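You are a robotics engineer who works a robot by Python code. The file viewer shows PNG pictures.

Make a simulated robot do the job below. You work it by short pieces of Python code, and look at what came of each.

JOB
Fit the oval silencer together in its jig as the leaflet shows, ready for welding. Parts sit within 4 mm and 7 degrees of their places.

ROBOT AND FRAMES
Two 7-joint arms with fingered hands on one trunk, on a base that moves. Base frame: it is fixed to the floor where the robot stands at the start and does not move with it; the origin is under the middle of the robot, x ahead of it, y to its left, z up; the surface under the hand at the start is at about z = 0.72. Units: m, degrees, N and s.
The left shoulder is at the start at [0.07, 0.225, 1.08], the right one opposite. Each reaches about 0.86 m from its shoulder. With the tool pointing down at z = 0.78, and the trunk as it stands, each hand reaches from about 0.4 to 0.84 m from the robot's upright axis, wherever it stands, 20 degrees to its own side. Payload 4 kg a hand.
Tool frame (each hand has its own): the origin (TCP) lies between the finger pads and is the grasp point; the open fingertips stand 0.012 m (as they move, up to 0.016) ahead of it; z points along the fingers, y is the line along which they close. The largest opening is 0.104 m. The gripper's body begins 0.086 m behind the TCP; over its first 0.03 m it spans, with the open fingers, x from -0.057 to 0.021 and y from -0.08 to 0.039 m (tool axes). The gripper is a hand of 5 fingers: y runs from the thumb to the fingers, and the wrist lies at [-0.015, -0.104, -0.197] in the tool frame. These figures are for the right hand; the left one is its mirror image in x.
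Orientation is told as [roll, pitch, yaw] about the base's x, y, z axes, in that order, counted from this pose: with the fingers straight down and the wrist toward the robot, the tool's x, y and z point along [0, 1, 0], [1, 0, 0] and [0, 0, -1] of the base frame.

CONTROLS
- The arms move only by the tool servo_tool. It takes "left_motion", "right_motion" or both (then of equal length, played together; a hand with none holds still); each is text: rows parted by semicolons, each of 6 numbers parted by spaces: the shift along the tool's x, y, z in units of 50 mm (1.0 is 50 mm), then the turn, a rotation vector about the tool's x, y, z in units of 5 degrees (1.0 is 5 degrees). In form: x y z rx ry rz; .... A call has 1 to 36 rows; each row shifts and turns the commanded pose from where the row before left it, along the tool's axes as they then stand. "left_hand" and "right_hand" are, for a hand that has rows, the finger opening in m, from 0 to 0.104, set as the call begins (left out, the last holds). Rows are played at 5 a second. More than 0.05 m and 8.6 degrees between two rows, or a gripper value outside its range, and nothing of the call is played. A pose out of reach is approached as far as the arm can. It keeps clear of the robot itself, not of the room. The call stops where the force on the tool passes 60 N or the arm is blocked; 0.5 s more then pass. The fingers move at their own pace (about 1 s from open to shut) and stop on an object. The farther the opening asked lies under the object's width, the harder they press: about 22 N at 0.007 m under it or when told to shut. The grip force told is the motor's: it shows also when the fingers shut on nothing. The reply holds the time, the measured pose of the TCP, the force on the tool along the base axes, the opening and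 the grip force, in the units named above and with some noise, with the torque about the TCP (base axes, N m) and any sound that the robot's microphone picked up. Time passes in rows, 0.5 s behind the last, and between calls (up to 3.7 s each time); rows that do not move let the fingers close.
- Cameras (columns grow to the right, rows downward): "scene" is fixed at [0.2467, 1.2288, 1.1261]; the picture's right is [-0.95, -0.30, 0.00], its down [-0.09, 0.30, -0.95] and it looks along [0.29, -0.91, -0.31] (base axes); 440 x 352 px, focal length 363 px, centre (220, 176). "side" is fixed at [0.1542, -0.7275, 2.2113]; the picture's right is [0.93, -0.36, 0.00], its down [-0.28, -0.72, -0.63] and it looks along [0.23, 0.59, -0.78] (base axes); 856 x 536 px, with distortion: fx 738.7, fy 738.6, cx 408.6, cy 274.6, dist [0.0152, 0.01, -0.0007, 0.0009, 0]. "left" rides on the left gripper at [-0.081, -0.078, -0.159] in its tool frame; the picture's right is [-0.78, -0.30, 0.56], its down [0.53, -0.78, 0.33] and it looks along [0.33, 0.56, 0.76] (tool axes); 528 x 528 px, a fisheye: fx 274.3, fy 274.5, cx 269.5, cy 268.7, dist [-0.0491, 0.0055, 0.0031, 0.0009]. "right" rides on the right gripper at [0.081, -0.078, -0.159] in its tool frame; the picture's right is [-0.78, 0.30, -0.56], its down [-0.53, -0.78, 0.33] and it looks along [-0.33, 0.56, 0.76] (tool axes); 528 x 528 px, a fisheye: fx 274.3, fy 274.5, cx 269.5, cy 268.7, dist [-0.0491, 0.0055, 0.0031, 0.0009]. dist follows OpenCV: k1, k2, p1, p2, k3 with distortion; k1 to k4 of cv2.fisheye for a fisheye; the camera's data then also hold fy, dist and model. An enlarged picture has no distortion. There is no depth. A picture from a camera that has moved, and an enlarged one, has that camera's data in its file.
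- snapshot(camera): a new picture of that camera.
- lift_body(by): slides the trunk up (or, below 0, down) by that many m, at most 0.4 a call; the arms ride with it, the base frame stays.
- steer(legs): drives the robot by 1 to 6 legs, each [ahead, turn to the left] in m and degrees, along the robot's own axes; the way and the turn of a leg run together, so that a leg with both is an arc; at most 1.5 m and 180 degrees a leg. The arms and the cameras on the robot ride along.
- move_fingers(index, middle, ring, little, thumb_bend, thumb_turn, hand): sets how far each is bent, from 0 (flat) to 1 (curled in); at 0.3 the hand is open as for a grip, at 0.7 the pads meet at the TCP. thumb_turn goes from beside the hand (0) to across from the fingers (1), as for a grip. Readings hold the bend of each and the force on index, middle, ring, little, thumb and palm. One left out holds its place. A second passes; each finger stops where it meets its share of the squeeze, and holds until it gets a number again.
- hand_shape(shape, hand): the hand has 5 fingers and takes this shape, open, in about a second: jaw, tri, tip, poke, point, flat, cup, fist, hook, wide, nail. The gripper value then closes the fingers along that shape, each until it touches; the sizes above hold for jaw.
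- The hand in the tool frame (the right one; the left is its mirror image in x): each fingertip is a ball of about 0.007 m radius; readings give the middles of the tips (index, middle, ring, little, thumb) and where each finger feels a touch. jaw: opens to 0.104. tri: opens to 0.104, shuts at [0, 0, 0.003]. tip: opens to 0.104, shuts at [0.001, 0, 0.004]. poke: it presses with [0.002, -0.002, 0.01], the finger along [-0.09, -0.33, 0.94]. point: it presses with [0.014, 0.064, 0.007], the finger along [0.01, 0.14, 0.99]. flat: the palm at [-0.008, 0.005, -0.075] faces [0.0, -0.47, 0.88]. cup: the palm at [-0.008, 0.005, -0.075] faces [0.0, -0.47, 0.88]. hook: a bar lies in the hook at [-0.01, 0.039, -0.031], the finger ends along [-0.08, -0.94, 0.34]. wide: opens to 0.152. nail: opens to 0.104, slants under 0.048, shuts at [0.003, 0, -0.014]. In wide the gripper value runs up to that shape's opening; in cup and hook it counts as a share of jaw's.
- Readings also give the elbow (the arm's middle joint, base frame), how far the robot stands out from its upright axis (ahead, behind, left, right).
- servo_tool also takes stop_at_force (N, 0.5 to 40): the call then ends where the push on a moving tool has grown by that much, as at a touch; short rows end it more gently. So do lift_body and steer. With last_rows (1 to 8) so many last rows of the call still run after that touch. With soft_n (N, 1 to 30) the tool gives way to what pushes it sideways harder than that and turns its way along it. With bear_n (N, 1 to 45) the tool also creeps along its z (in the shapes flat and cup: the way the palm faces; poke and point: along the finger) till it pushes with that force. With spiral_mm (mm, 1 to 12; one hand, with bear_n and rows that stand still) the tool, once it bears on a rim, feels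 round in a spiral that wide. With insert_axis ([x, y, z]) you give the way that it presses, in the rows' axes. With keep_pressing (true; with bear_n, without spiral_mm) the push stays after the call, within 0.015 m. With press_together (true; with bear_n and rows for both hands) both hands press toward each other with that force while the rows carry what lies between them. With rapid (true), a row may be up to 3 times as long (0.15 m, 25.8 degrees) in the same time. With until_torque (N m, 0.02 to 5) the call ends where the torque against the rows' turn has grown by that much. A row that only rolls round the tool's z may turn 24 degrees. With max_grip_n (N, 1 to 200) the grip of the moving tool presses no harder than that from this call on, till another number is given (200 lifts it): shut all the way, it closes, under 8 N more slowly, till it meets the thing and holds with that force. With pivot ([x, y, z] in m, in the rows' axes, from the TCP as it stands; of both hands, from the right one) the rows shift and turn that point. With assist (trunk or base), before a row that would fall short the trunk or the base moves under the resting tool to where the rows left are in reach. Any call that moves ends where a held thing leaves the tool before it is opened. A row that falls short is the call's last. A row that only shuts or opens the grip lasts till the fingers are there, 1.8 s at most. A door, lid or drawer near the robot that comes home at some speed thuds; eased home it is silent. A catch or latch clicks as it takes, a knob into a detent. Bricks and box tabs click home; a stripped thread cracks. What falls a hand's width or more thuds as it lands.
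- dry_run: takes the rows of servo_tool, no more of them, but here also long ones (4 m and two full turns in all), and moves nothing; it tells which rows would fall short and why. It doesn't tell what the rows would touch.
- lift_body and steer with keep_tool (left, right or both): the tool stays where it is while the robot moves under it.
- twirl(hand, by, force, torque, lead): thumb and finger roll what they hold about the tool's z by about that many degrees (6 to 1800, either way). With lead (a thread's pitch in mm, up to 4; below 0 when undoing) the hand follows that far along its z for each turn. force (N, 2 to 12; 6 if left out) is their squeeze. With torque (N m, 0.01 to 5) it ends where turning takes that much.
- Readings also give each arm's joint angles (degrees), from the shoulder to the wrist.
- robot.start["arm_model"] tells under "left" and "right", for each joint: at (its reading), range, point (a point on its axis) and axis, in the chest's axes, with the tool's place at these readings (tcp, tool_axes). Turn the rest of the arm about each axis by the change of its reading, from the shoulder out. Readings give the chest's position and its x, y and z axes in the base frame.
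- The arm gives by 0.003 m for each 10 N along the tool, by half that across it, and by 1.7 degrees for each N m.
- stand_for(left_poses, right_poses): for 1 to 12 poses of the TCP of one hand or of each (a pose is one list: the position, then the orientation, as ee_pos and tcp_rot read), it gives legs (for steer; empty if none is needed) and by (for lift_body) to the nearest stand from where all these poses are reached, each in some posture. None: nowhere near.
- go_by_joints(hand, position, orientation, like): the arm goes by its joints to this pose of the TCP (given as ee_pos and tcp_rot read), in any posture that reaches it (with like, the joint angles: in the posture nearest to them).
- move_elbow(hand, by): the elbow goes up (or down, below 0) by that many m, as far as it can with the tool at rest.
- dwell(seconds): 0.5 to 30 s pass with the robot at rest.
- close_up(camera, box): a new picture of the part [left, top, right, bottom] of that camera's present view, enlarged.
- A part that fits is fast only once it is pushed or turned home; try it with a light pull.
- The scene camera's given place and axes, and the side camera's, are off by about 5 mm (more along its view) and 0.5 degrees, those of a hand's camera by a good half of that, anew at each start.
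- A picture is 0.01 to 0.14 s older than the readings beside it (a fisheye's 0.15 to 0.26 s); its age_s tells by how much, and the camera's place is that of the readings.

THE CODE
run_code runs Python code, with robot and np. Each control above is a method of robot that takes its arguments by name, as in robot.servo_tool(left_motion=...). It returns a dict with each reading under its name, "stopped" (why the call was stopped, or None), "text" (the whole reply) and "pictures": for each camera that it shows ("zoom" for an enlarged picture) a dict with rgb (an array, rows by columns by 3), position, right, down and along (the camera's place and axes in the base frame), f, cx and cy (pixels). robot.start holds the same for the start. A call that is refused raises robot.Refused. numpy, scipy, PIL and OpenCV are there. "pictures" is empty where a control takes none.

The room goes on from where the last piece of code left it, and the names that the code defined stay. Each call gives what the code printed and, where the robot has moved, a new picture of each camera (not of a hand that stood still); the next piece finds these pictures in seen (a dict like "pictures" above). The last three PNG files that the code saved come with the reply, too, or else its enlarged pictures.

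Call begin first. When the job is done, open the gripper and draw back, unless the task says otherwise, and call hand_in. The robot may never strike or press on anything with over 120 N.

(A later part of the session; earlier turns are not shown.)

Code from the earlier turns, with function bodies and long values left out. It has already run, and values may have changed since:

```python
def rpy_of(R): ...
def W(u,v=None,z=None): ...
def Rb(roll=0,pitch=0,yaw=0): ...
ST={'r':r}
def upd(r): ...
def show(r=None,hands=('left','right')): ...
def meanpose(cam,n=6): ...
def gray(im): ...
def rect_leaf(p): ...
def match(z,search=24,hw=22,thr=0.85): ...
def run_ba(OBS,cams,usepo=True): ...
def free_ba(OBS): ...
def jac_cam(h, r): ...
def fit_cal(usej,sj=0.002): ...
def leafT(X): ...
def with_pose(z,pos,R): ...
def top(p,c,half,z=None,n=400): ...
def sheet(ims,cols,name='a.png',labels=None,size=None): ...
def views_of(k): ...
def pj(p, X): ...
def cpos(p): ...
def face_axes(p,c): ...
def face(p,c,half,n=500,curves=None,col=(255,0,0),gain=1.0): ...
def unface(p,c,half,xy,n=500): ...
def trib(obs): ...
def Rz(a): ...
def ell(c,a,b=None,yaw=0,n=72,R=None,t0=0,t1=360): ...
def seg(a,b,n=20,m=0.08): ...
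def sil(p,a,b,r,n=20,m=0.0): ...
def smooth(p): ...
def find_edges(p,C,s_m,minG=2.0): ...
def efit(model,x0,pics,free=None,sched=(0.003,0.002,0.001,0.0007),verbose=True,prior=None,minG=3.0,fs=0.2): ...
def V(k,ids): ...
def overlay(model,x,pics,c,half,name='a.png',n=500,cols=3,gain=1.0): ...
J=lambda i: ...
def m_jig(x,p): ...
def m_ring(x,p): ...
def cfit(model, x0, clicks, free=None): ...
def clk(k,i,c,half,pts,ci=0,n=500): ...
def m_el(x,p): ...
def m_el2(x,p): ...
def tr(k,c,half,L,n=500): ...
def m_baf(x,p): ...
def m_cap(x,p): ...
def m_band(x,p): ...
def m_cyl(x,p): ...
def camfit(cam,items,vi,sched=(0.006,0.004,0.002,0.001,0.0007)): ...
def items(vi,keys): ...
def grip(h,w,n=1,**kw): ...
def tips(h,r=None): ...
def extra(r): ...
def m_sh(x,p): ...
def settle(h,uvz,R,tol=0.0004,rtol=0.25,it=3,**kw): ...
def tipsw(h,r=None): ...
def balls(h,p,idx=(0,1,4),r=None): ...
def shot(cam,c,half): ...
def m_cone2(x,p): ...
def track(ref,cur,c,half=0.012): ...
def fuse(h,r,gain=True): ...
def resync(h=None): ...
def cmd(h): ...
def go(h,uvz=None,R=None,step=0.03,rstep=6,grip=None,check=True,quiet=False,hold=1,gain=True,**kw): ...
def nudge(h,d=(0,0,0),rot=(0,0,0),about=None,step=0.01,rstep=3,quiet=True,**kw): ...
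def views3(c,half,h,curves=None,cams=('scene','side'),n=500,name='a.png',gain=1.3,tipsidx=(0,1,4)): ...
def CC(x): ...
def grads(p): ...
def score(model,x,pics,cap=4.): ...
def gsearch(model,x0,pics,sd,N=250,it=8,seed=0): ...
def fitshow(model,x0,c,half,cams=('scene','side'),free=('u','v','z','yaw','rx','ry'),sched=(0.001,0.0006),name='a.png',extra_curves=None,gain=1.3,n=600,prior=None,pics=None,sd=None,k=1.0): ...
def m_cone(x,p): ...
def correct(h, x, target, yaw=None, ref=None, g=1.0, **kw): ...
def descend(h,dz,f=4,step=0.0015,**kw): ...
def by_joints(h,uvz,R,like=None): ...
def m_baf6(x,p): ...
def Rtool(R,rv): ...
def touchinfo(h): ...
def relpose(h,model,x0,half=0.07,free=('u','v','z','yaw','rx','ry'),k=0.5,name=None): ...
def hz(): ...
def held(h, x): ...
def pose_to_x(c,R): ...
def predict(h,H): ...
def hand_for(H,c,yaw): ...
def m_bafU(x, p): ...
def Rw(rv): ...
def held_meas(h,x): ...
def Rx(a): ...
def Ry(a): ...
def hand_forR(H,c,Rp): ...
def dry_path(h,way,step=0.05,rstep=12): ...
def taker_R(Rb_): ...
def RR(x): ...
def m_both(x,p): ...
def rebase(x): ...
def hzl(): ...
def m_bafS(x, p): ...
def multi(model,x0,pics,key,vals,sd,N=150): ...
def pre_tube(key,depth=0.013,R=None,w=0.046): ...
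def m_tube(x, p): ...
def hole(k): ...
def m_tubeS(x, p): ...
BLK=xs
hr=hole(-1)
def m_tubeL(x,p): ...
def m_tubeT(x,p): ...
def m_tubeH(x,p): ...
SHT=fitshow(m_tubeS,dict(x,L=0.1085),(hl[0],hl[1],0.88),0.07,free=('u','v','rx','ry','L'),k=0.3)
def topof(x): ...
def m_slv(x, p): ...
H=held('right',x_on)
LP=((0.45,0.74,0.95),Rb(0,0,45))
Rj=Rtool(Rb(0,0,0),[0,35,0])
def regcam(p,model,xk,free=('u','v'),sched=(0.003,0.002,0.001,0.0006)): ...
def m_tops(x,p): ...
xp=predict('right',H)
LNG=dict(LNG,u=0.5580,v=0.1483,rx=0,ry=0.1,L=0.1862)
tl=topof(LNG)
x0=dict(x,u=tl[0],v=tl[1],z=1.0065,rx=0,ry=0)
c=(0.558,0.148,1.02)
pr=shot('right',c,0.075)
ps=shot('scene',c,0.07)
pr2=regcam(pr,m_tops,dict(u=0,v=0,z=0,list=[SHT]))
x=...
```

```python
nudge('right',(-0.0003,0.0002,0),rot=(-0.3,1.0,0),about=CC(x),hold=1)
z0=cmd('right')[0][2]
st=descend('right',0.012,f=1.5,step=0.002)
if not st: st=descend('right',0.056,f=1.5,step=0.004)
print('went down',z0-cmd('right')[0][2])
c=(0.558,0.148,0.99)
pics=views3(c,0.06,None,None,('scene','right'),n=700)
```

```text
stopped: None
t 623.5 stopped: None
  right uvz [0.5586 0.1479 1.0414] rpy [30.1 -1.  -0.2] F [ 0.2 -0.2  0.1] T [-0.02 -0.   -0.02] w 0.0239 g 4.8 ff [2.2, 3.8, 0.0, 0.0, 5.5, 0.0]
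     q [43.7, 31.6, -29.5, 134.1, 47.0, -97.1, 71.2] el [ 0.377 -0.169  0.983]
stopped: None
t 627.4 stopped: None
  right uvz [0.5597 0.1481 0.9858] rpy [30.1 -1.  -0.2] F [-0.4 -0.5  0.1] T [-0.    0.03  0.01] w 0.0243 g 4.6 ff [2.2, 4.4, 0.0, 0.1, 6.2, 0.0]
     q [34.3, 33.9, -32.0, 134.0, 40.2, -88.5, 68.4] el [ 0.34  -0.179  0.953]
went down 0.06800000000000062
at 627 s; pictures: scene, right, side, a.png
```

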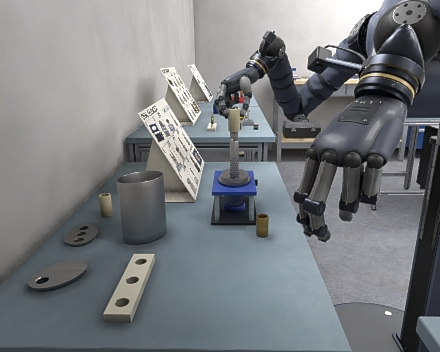

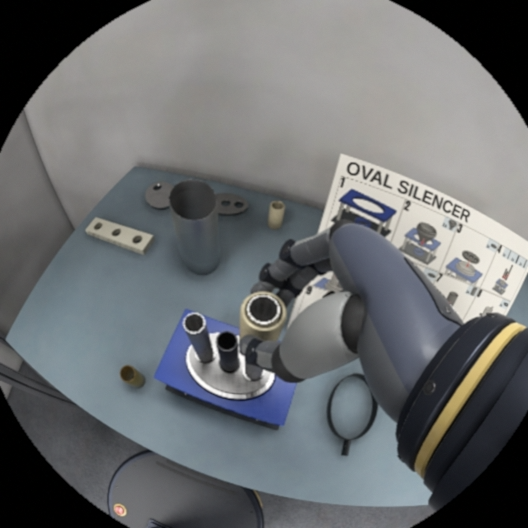

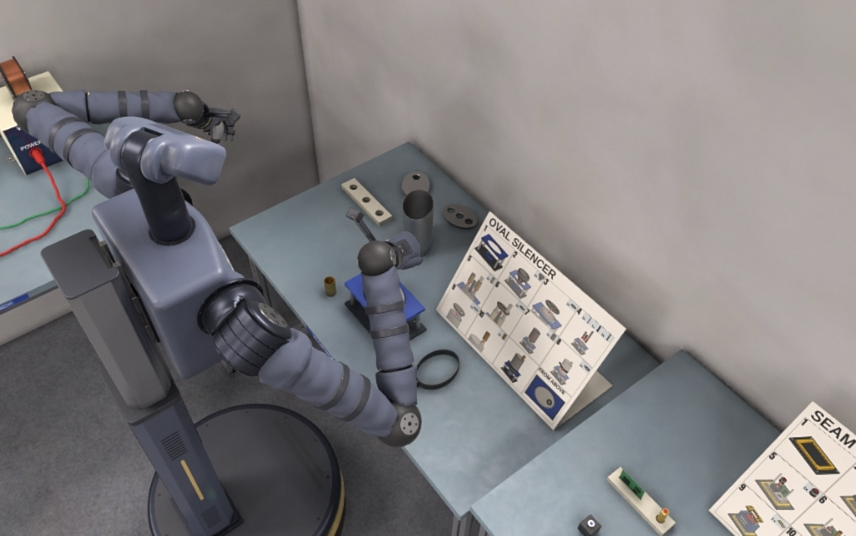

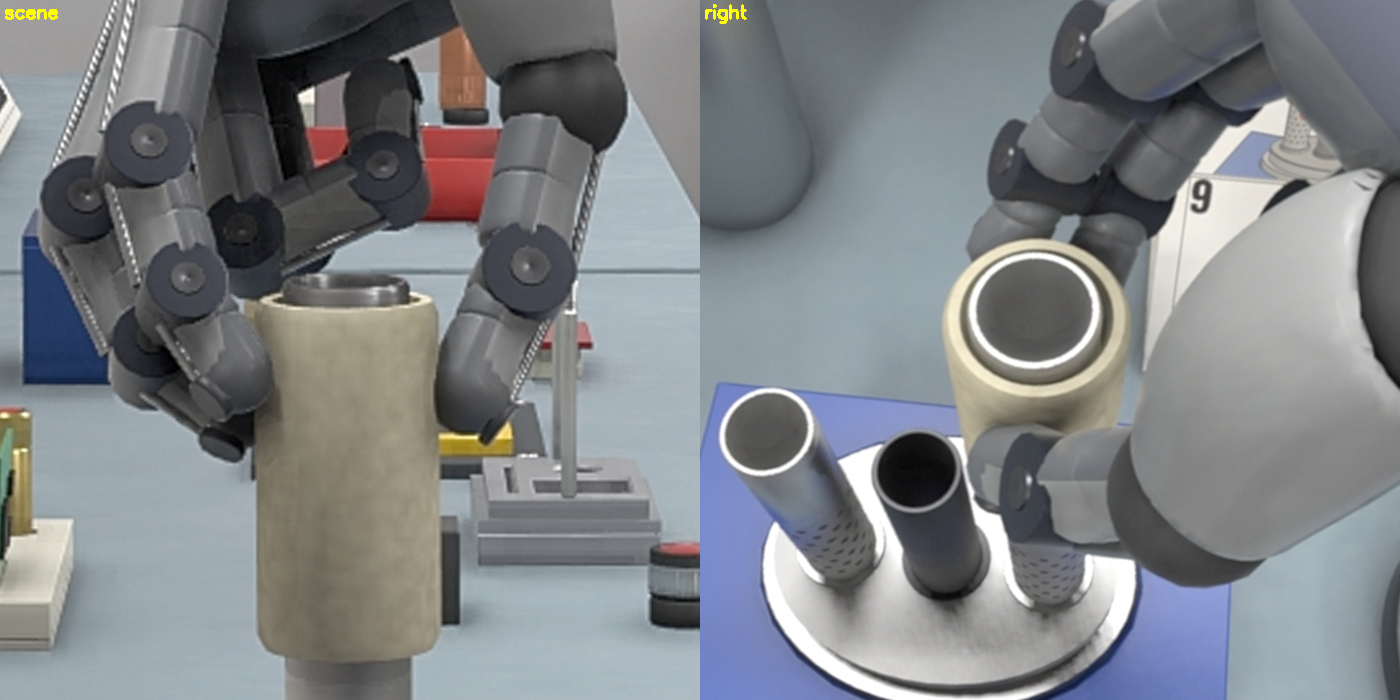

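```python
r=upd(robot.dwell(seconds=0.5)); show(r,('right',)); print(cmd('right')[0])
z0=cmd('right')[0][2]
st=descend('right',0.040,f=1.5,step=0.003)
print('went down',z0-cmd('right')[0][2])
c=(0.558,0.148,0.99)
pics=views3(c,0.06,None,None,('scene','right'),n=700)
```

```text
t 627.9 stopped: None
  right uvz [0.5597 0.1481 0.9858] rpy [30.1 -1.  -0.2] F [-0.2 -0.2 -0.3] T [-0.   -0.01 -0.02] w 0.0243 g 5.1 ff [2.4, 4.4, 0.1, 0.0, 6.2, 0.1]
     q [34.3, 33.9, -32.0, 133.9, 40.2, -88.5, 68.4] el [ 0.339 -0.179  0.952]
[0.558  0.1468 0.9874]
stopped: None
t 631.8 stopped: None
  right uvz [0.5589 0.1488 0.9461] rpy [30.1 -0.9 -0.2] F [-0.2 -0.4 -0.1] T [ 0.01 -0.01 -0.01] w 0.0243 g 5.0 ff [2.3, 4.4, 0.0, 0.0, 6.4, 0.0]
     q [28.0, 35.2, -33.6, 132.4, 35.6, -81.7, 66.4] el [ 0.315 -0.185  0.94 ]
went down 0.04000000000000026
at 632 s; pictures: scene, right, side, a.png
```

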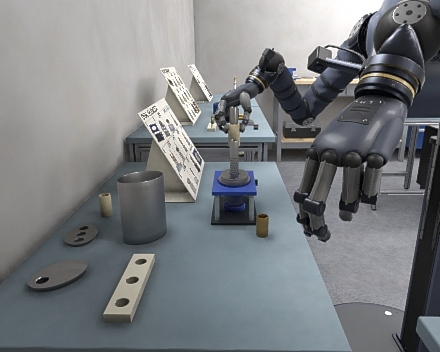

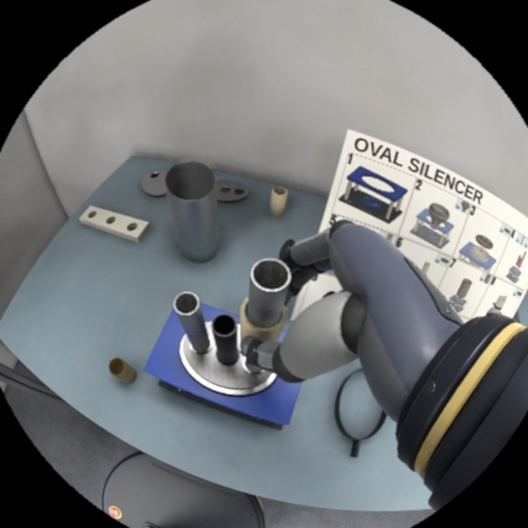

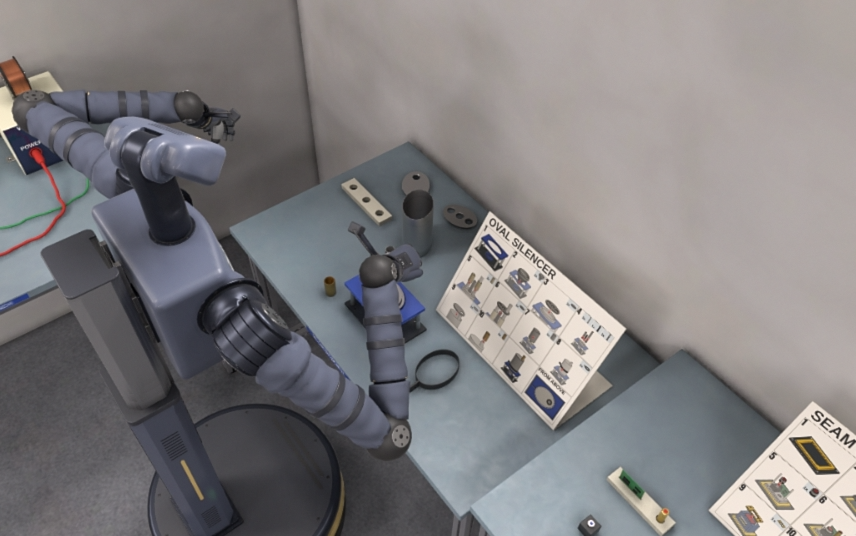

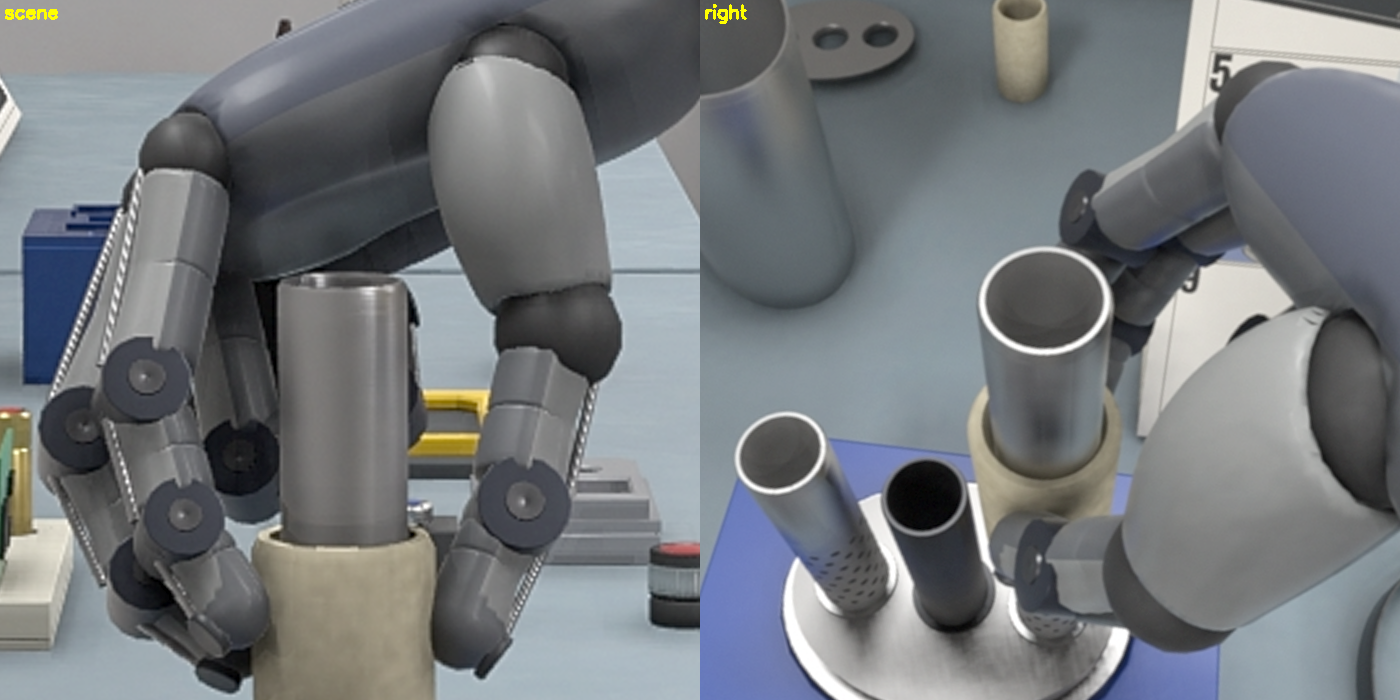

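```python
z0=cmd('right')[0][2]
st=descend('right',0.060,f=1.5,step=0.004)
if not st: st=descend('right',0.014,f=1.5,step=0.0015)
print('went down',z0-cmd('right')[0][2])
c=(0.558,0.148,0.87)
pics=views3(c,0.06,None,None,('scene','right'),n=700)
```

```text
stopped: None
t 635.9 stopped: None
  right uvz [0.5579 0.1465 0.886 ] rpy [30.1 -1.  -0.2] F [-0.5 -0.4 -0.1] T [-0.02 -0.   -0.02] w 0.0243 g 4.9 ff [2.1, 4.5, 0.1, 0.0, 6.4, 0.0]
     q [19.9, 36.1, -35.8, 128.5, 29.3, -71.6, 63.9] el [ 0.276 -0.188  0.924]
   >> stopped in row 7 (right hand): the force on the tool changed by as much as was asked; the commanded pose now lies on the row's line, as far along as the tool got
stopped: stopped in row 7 (right hand): the force on the tool changed by as much as was asked; the commanded pose now lies on the row's line, as far along as the tool got
t 638.5 stopped: None
  right uvz [0.5589 0.1478 0.8776] rpy [30.1 -1.  -0.2] F [ 0.  -0.7  0.5] T [ 0.01 -0.    0.01] w 0.0246 g 5.2 ff [2.2, 4.7, 0.0, 0.0, 6.4, 0.0]
     q [19.0, 35.9, -36.2, 127.8, 28.4, -70.4, 63.6] el [ 0.271 -0.188  0.923]
went down 0.06918629345279304
at 639 s; pictures: scene, right, side, a.png
```

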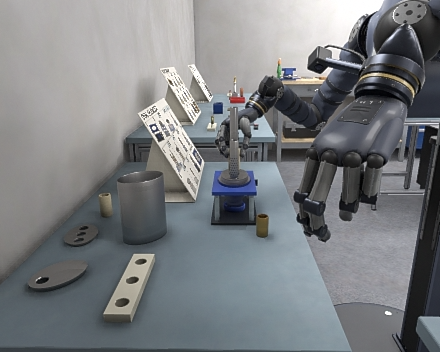

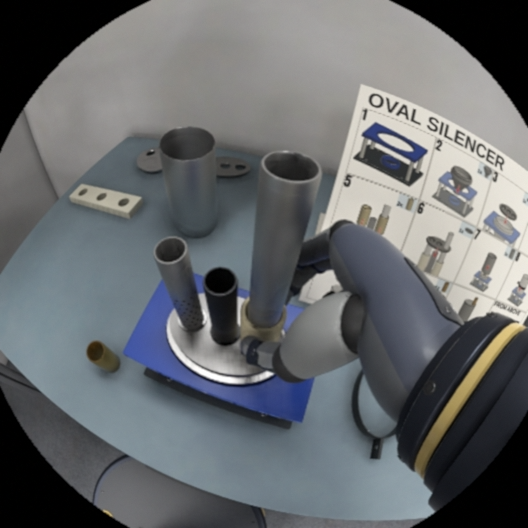

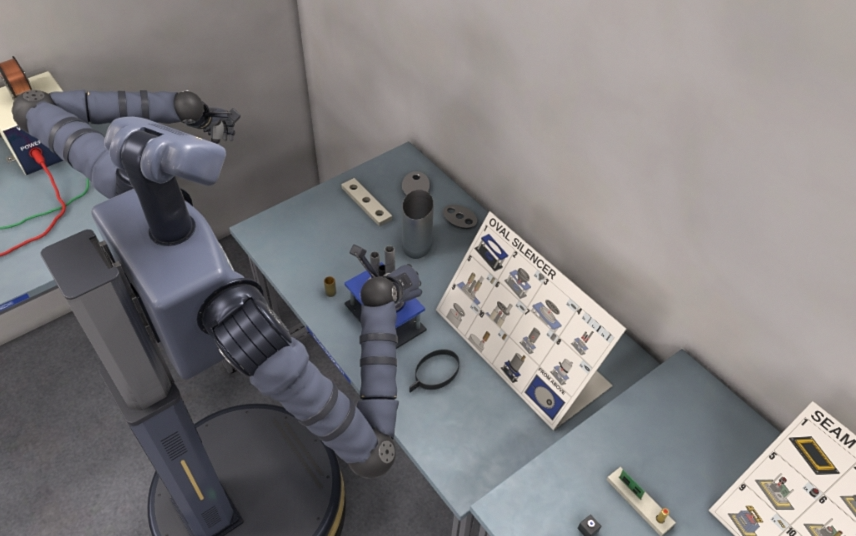

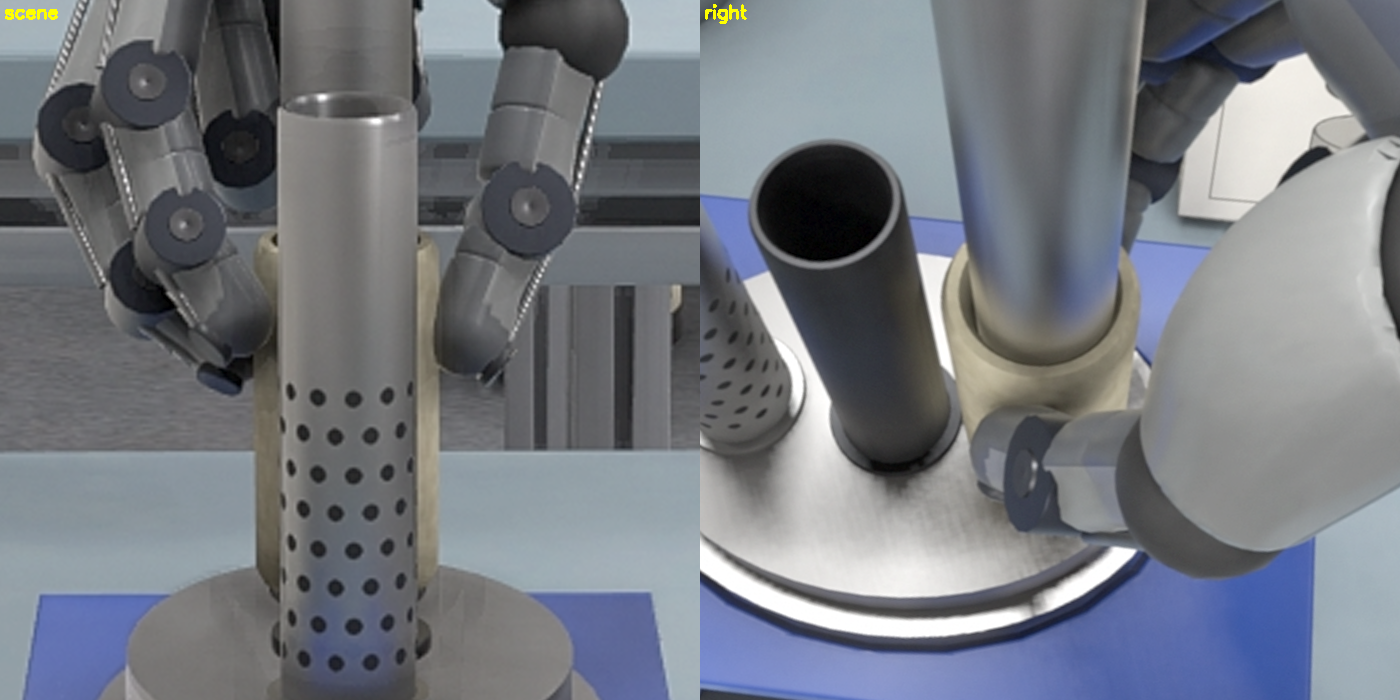

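```python
grip('right',0.056,5)
nudge('right',(0,-0.03,0.025),step=0.006)
nudge('right',(0,-0.05,0.05),step=0.012)
r=go('right',(0.50,-0.20,0.98),Rtool(Rb(0,0,-30),[0,25,0]),step=0.025,rstep=4)
x0=dict(u=hr[0],v=hr[1],z=0.829,rx=0,ry=0,L=0.06,ro=0.0157,ri=0.0126,top=0.004,rim=0)
def m_slvS(x,p):
    c=CC(x);R=RR(x);ax=R[:,2]; d=(cpos(p)-c)@R; az=np.degrees(np.arctan2(d[1],d[0]))
    out=sil(p,c+0.003*ax,c+(x['L']-0.004)*ax,x['ro'],30)
    if p['vi']!='scene' or x.get('front',0): out+=[ell(c,x['ro']-0.0004,R=R,n=24,t0=az-70,t1=az+70),ell(c+x['L']*ax,x['ri'],R=R,n=24,t0=az-80,t1=az+80)]
    return out
SLB=fitshow(m_slvS,x0,(hr[0],hr[1],0.86),0.06,cams=('scene','side','right'),free=('u','v','z'),k=0.3)
```

```text
t 646.7 stopped: None
  right uvz [ 0.5016 -0.1997  0.9792] rpy [ 25.1   0.  -29.6] F [ 0.5 -0.9  0.3] T [0.   0.01 0.  ] w 0.0562 g 0.0 ff [0.1, 0.0, 0.1, 0.1, 0.1, 0.0]
     q [-29.7, 54.1, 46.9, 131.1, 62.4, -75.2, 50.6] el [ 0.089 -0.282  1.015]
{'u': 0.5586, 'v': 0.1501, 'z': 0.8309} | mad mm [(0.17, 60), (0.25, 100), (0.53, 58)]
at 647 s; pictures: scene, right, side, a.png
```

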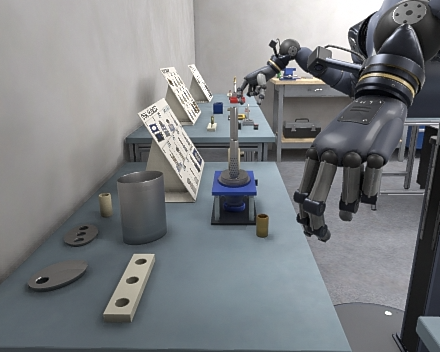

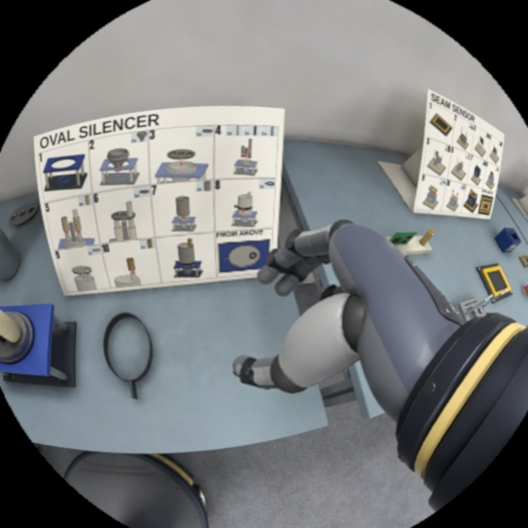

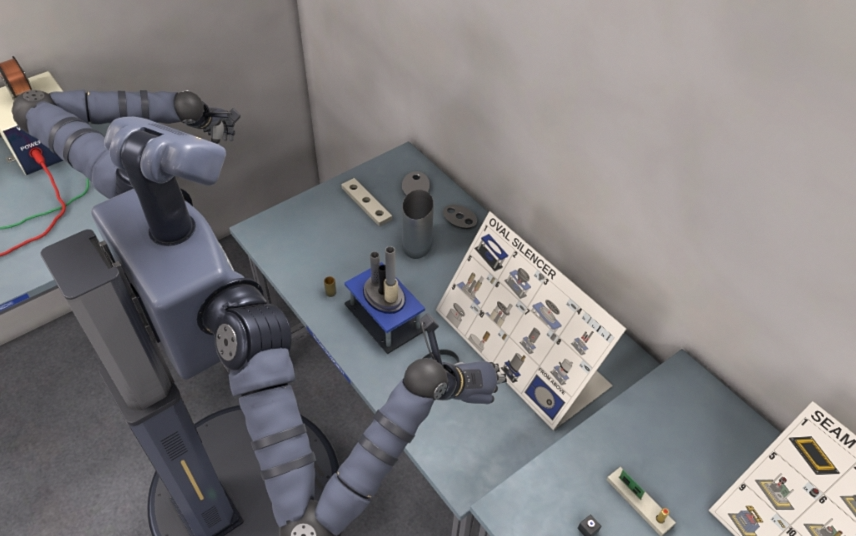

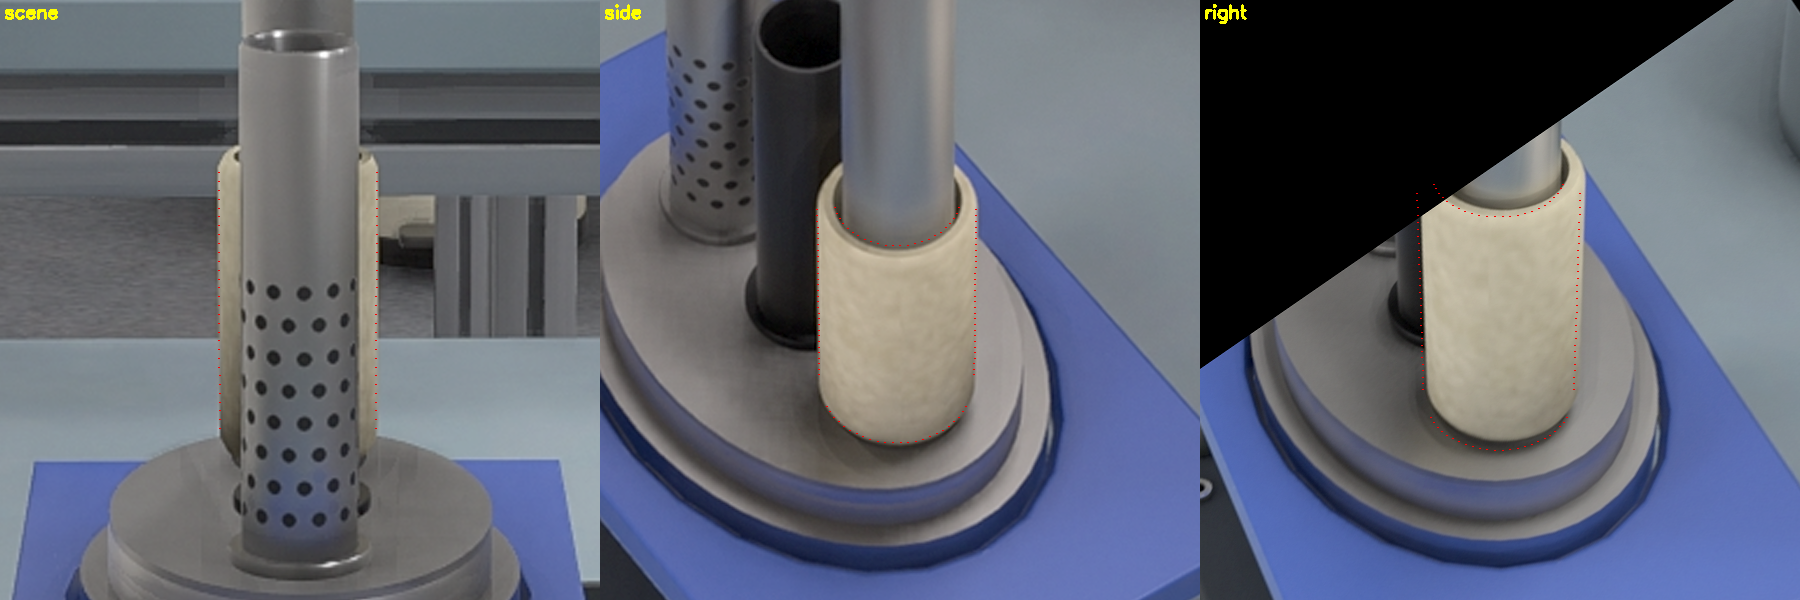

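```python
g=globals()
for k_,v_ in list(g.items()):
    if isinstance(v_,dict) and 'rgb' in v_: print('pic',k_,v_.get('cam'),v_['rgb'].shape)
    elif isinstance(v_,(list,tuple)) and len(v_) and isinstance(v_[0],dict) and 'rgb' in v_[0]: print('pics',k_,len(v_))
import os; print(os.listdir('.'))
def posel(uvz,R): return list(map(float,W(uvz)))+list(map(float,rpy_of(R)))
for yaw in (0,-30):
    print(yaw, robot.stand_for(left_poses=[posel((0.9085,0.2124,0.77),Rb(0,0,yaw)),posel((0.9085,0.2124,0.93),Rb(0,0,yaw))]))
print({k:v for k,v in ST['r'].items() if 'base' in k or 'chest' in k or 'stand' in k})
```

```text
pic z scene (352, 440, 3)
pic p side (537, 856, 3)
pic zs1 None (352, 440, 3)
pic zs2 None (352, 440, 3)
pic zd1 None (537, 856, 3)
pic pr right (528, 528, 3)
pics pics 2
pic r_sc scene (352, 440, 3)
pic r_sd side (537, 856, 3)
pics Z 9
pic p1 right (528, 528, 3)
pic p2 right (528, 528, 3)
pic p3 left (528, 528, 3)
pic z_a right (528, 528, 3)
pic z_b right (528, 528, 3)
pic p4 right (528, 528, 3)
pic ps scene (352, 440, 3)
pic pr2 right (528, 528, 3)
['now.json', '.link', 'leaf.png', '.new', 'a.png', '.mark', 'c.png', '.shown', 'printed.txt', 'pics', 'b.png']
0 {'stopped': None, 'text': 'legs: [[0.225, 0.0]]\nby: 0.0', 'legs': [[0.225, 0.0]], 'by': 0.0, 'pictures': {}}
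-30 {'stopped': None, 'text': 'legs: [[0.225, 0.0]]\nby: 0.0', 'legs': [[0.225, 0.0]], 'by': 0.0, 'pictures': {}}
{'stands out': [0.456, 0.27, 0.603, 0.573], 'chest position': [0.0355, 0.2391, 1.1778], 'chest axes': [[0.9638, 0.2666, -0.0001], [-0.2666, 0.9638, -0.0001], [0.0001, 0.0001, 1.0]]}
at 647 s; pictures: scene, side
```

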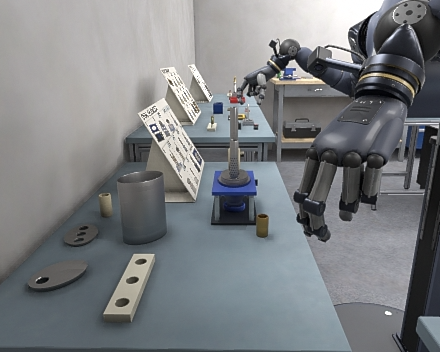

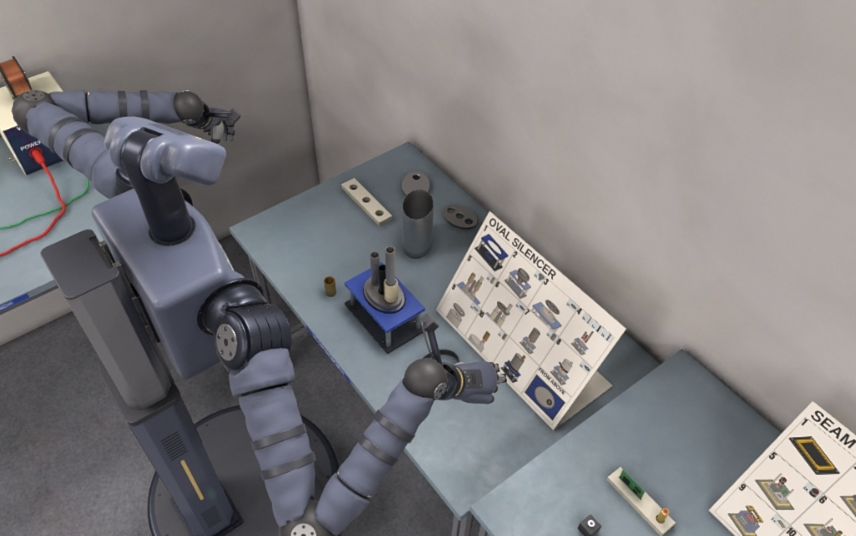

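```python
print(sorted(os.listdir('pics'))[:10], len(os.listdir('pics')))
for d in (0.10,0.125,0.15,0.175,0.2):
    o=np.array([d,0,0])
    print(d,[ (yaw,dry_path('left',[((0.65,0.5,1.0),Rb(0,0,0)),(np.array([0.9085,0.2124,0.93])-o,Rb(0,0,yaw)),(np.array([0.9085,0.2124,0.765])-o,Rb(0,0,yaw))])[1][:60]) for yaw in(-25,)])
```

```text
['000_left.json', '000_left.png', '000_right.json', '000_right.png', '000_scene.json', '000_scene.png', '000_side.json', '000_side.png', '001_left.json', '001_left.png'] 2448
0.1 [(-25, 'every row is in reach')]
0.125 [(-25, 'every row is in reach')]
0.15 [(-25, 'every row is in reach')]
0.175 [(-25, 'every row is in reach')]
0.2 [(-25, 'every row is in reach')]
at 647 s; pictures: scene, side
```

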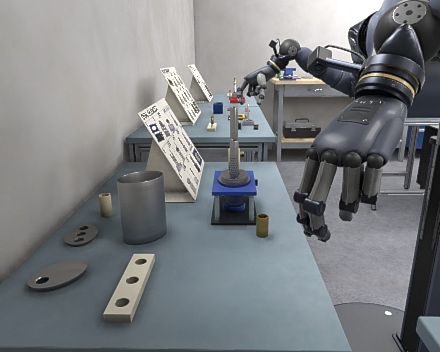

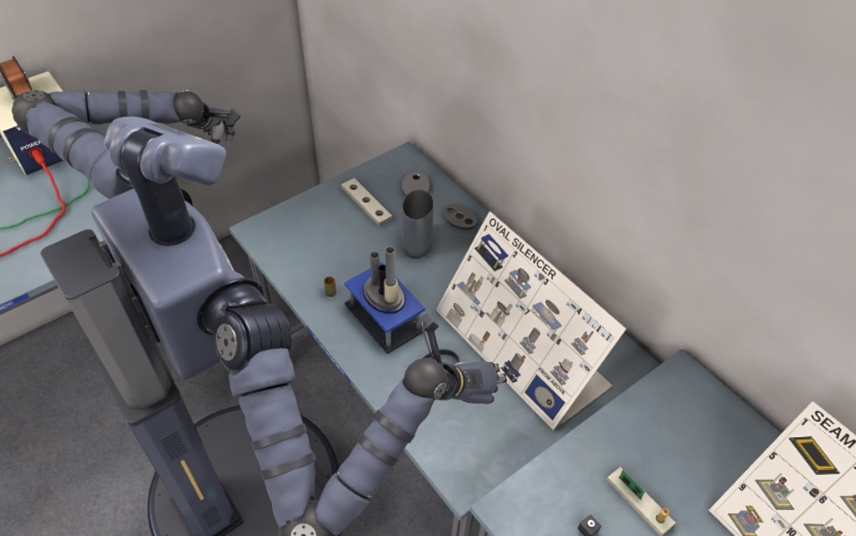

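```python
fs=sorted(f for f in os.listdir('pics') if f.endswith('.png'))
from collections import Counter
print(Counter(f.split('_',1)[1] for f in fs))
zs=[f for f in fs if 'zoom' in f]; print(len(zs))
from PIL import Image
sel=zs[len(zs)//3:][::2][:96]
ims=[np.array(Image.open('pics/'+f).convert('RGB').resize((150,130))) for f in sel]
sheet(ims,12,'a.png',[f.split('_')[0] for f in sel])
```

```text
Counter({'zoom.png': 575, 'scene.png': 190, 'side.png': 169, 'right.png': 168, 'left.png': 126})
575
at 647 s; pictures: a.png
```

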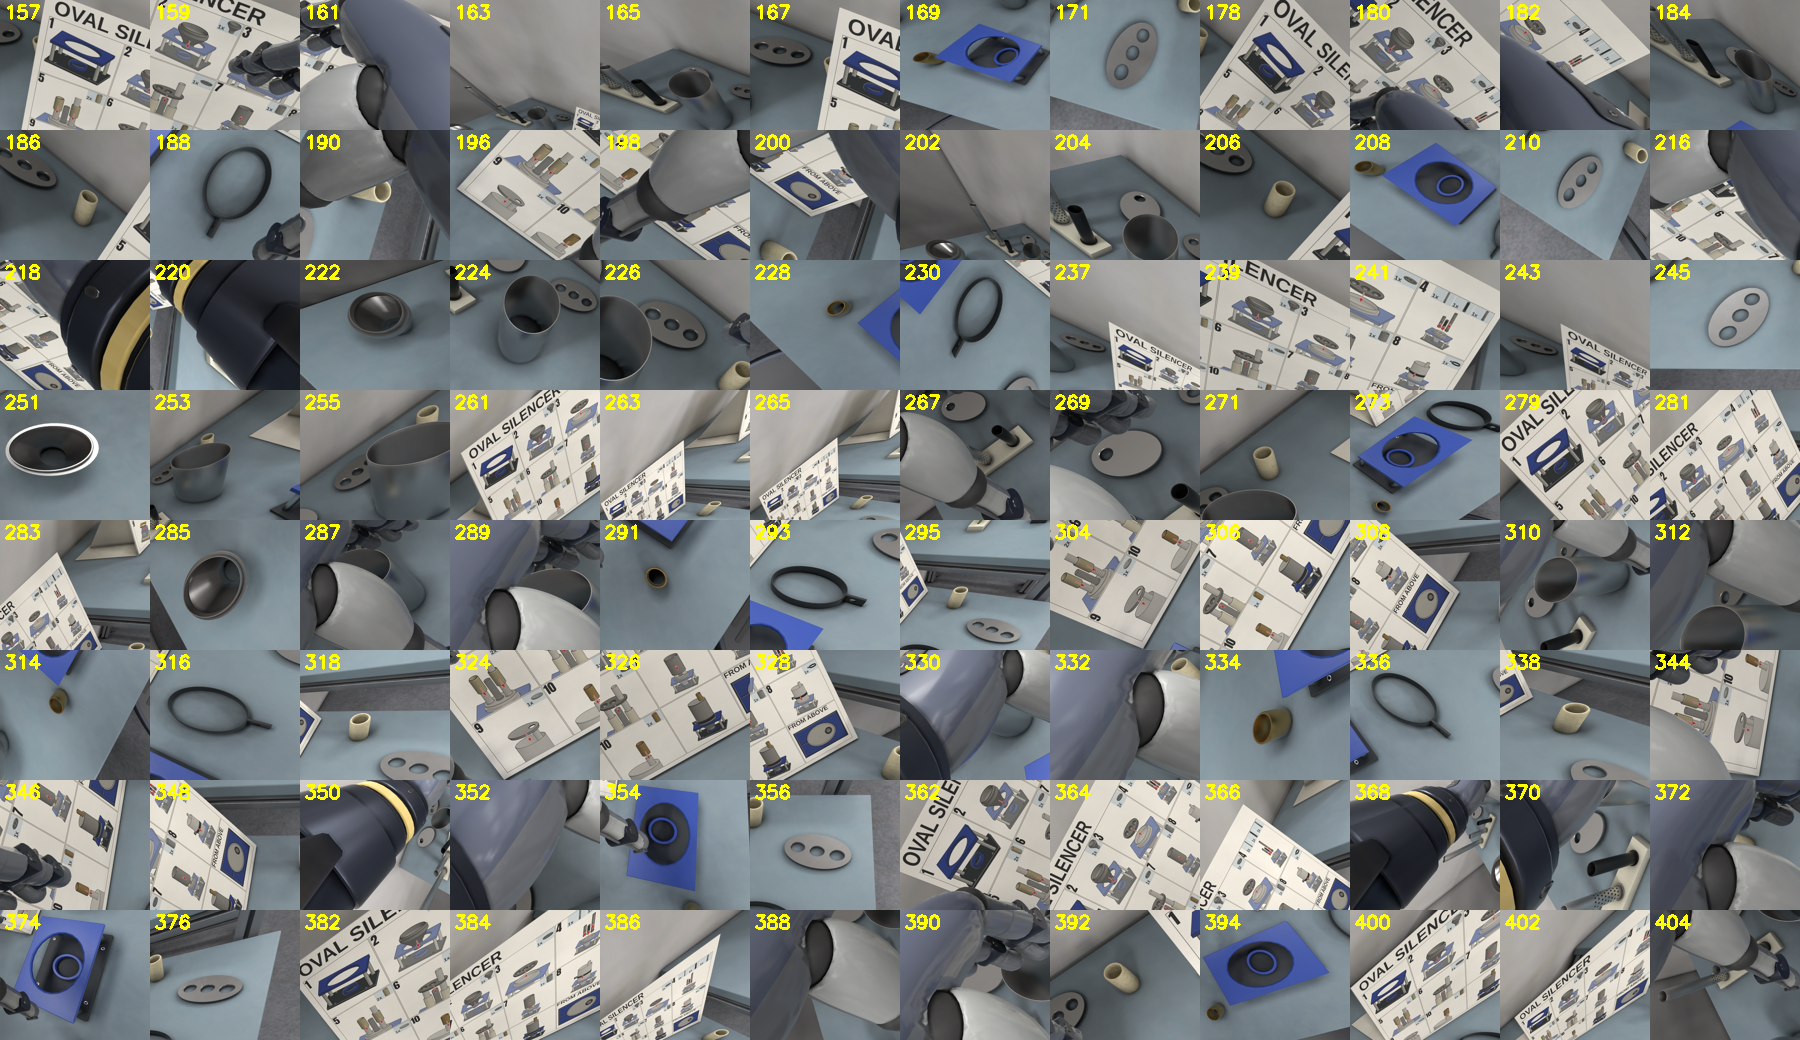

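```python
sel=zs[-175:-55]
ims=[np.array(Image.open('pics/'+f).convert('RGB').resize((130,110))) for f in sel]
sheet(ims,14,'a.png',[f.split('_')[0] for f in sel])
```

```text
at 647 s; pictures: a.png
```

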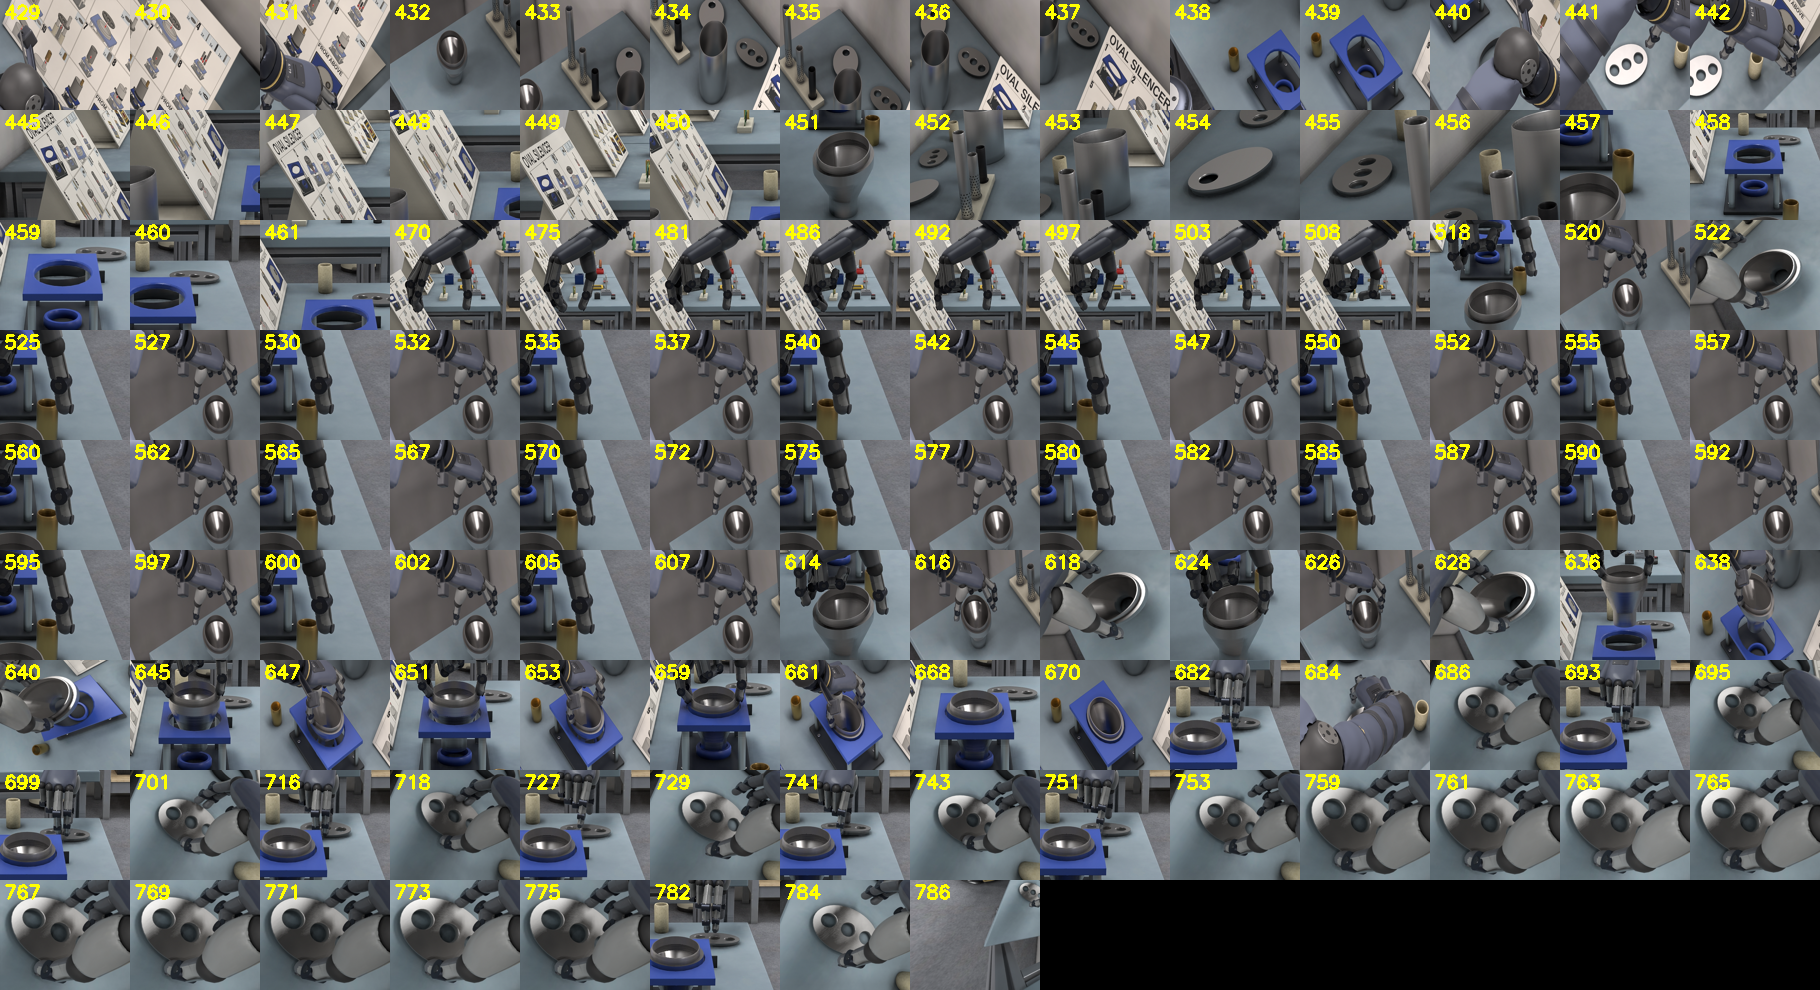

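```python
zs=sorted(zs,key=lambda f:int(f.split('_')[0]))
sel=[f for f in zs if int(f.split('_')[0])>860][:112]
ims=[np.array(Image.open('pics/'+f).convert('RGB').resize((130,110))) for f in sel]
sheet(ims,14,'a.png',[f.split('_')[0] for f in sel])
```

```text
at 647 s; pictures: a.png
```

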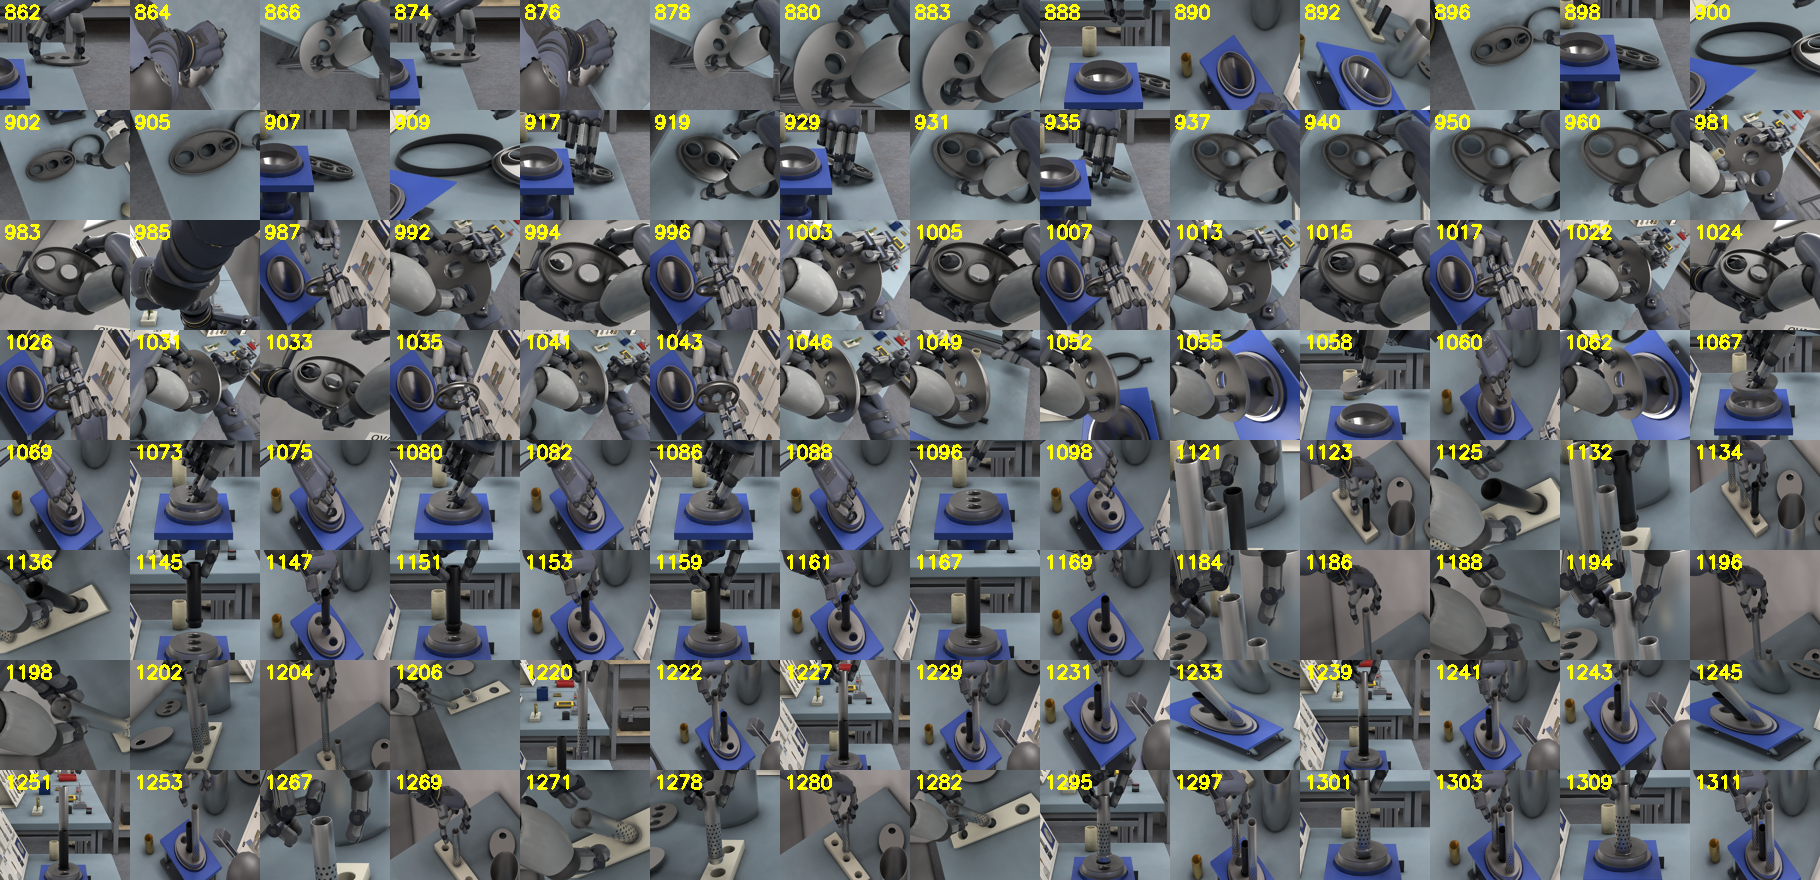

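```python
sel=['905','907','994','1033','1035','1058']
ims=[np.array(Image.open('pics/'+f+'_zoom.png').convert('RGB').resize((600,int(600*Image.open('pics/'+f+'_zoom.png').size[1]/Image.open('pics/'+f+'_zoom.png').size[0])))) for f in sel]
ims=[np.pad(i,((0,600-i.shape[0]),(0,0),(0,0))) for i in ims]
sheet(ims,3,'a.png',sel)
```

```text
at 647 s; pictures: a.png
```

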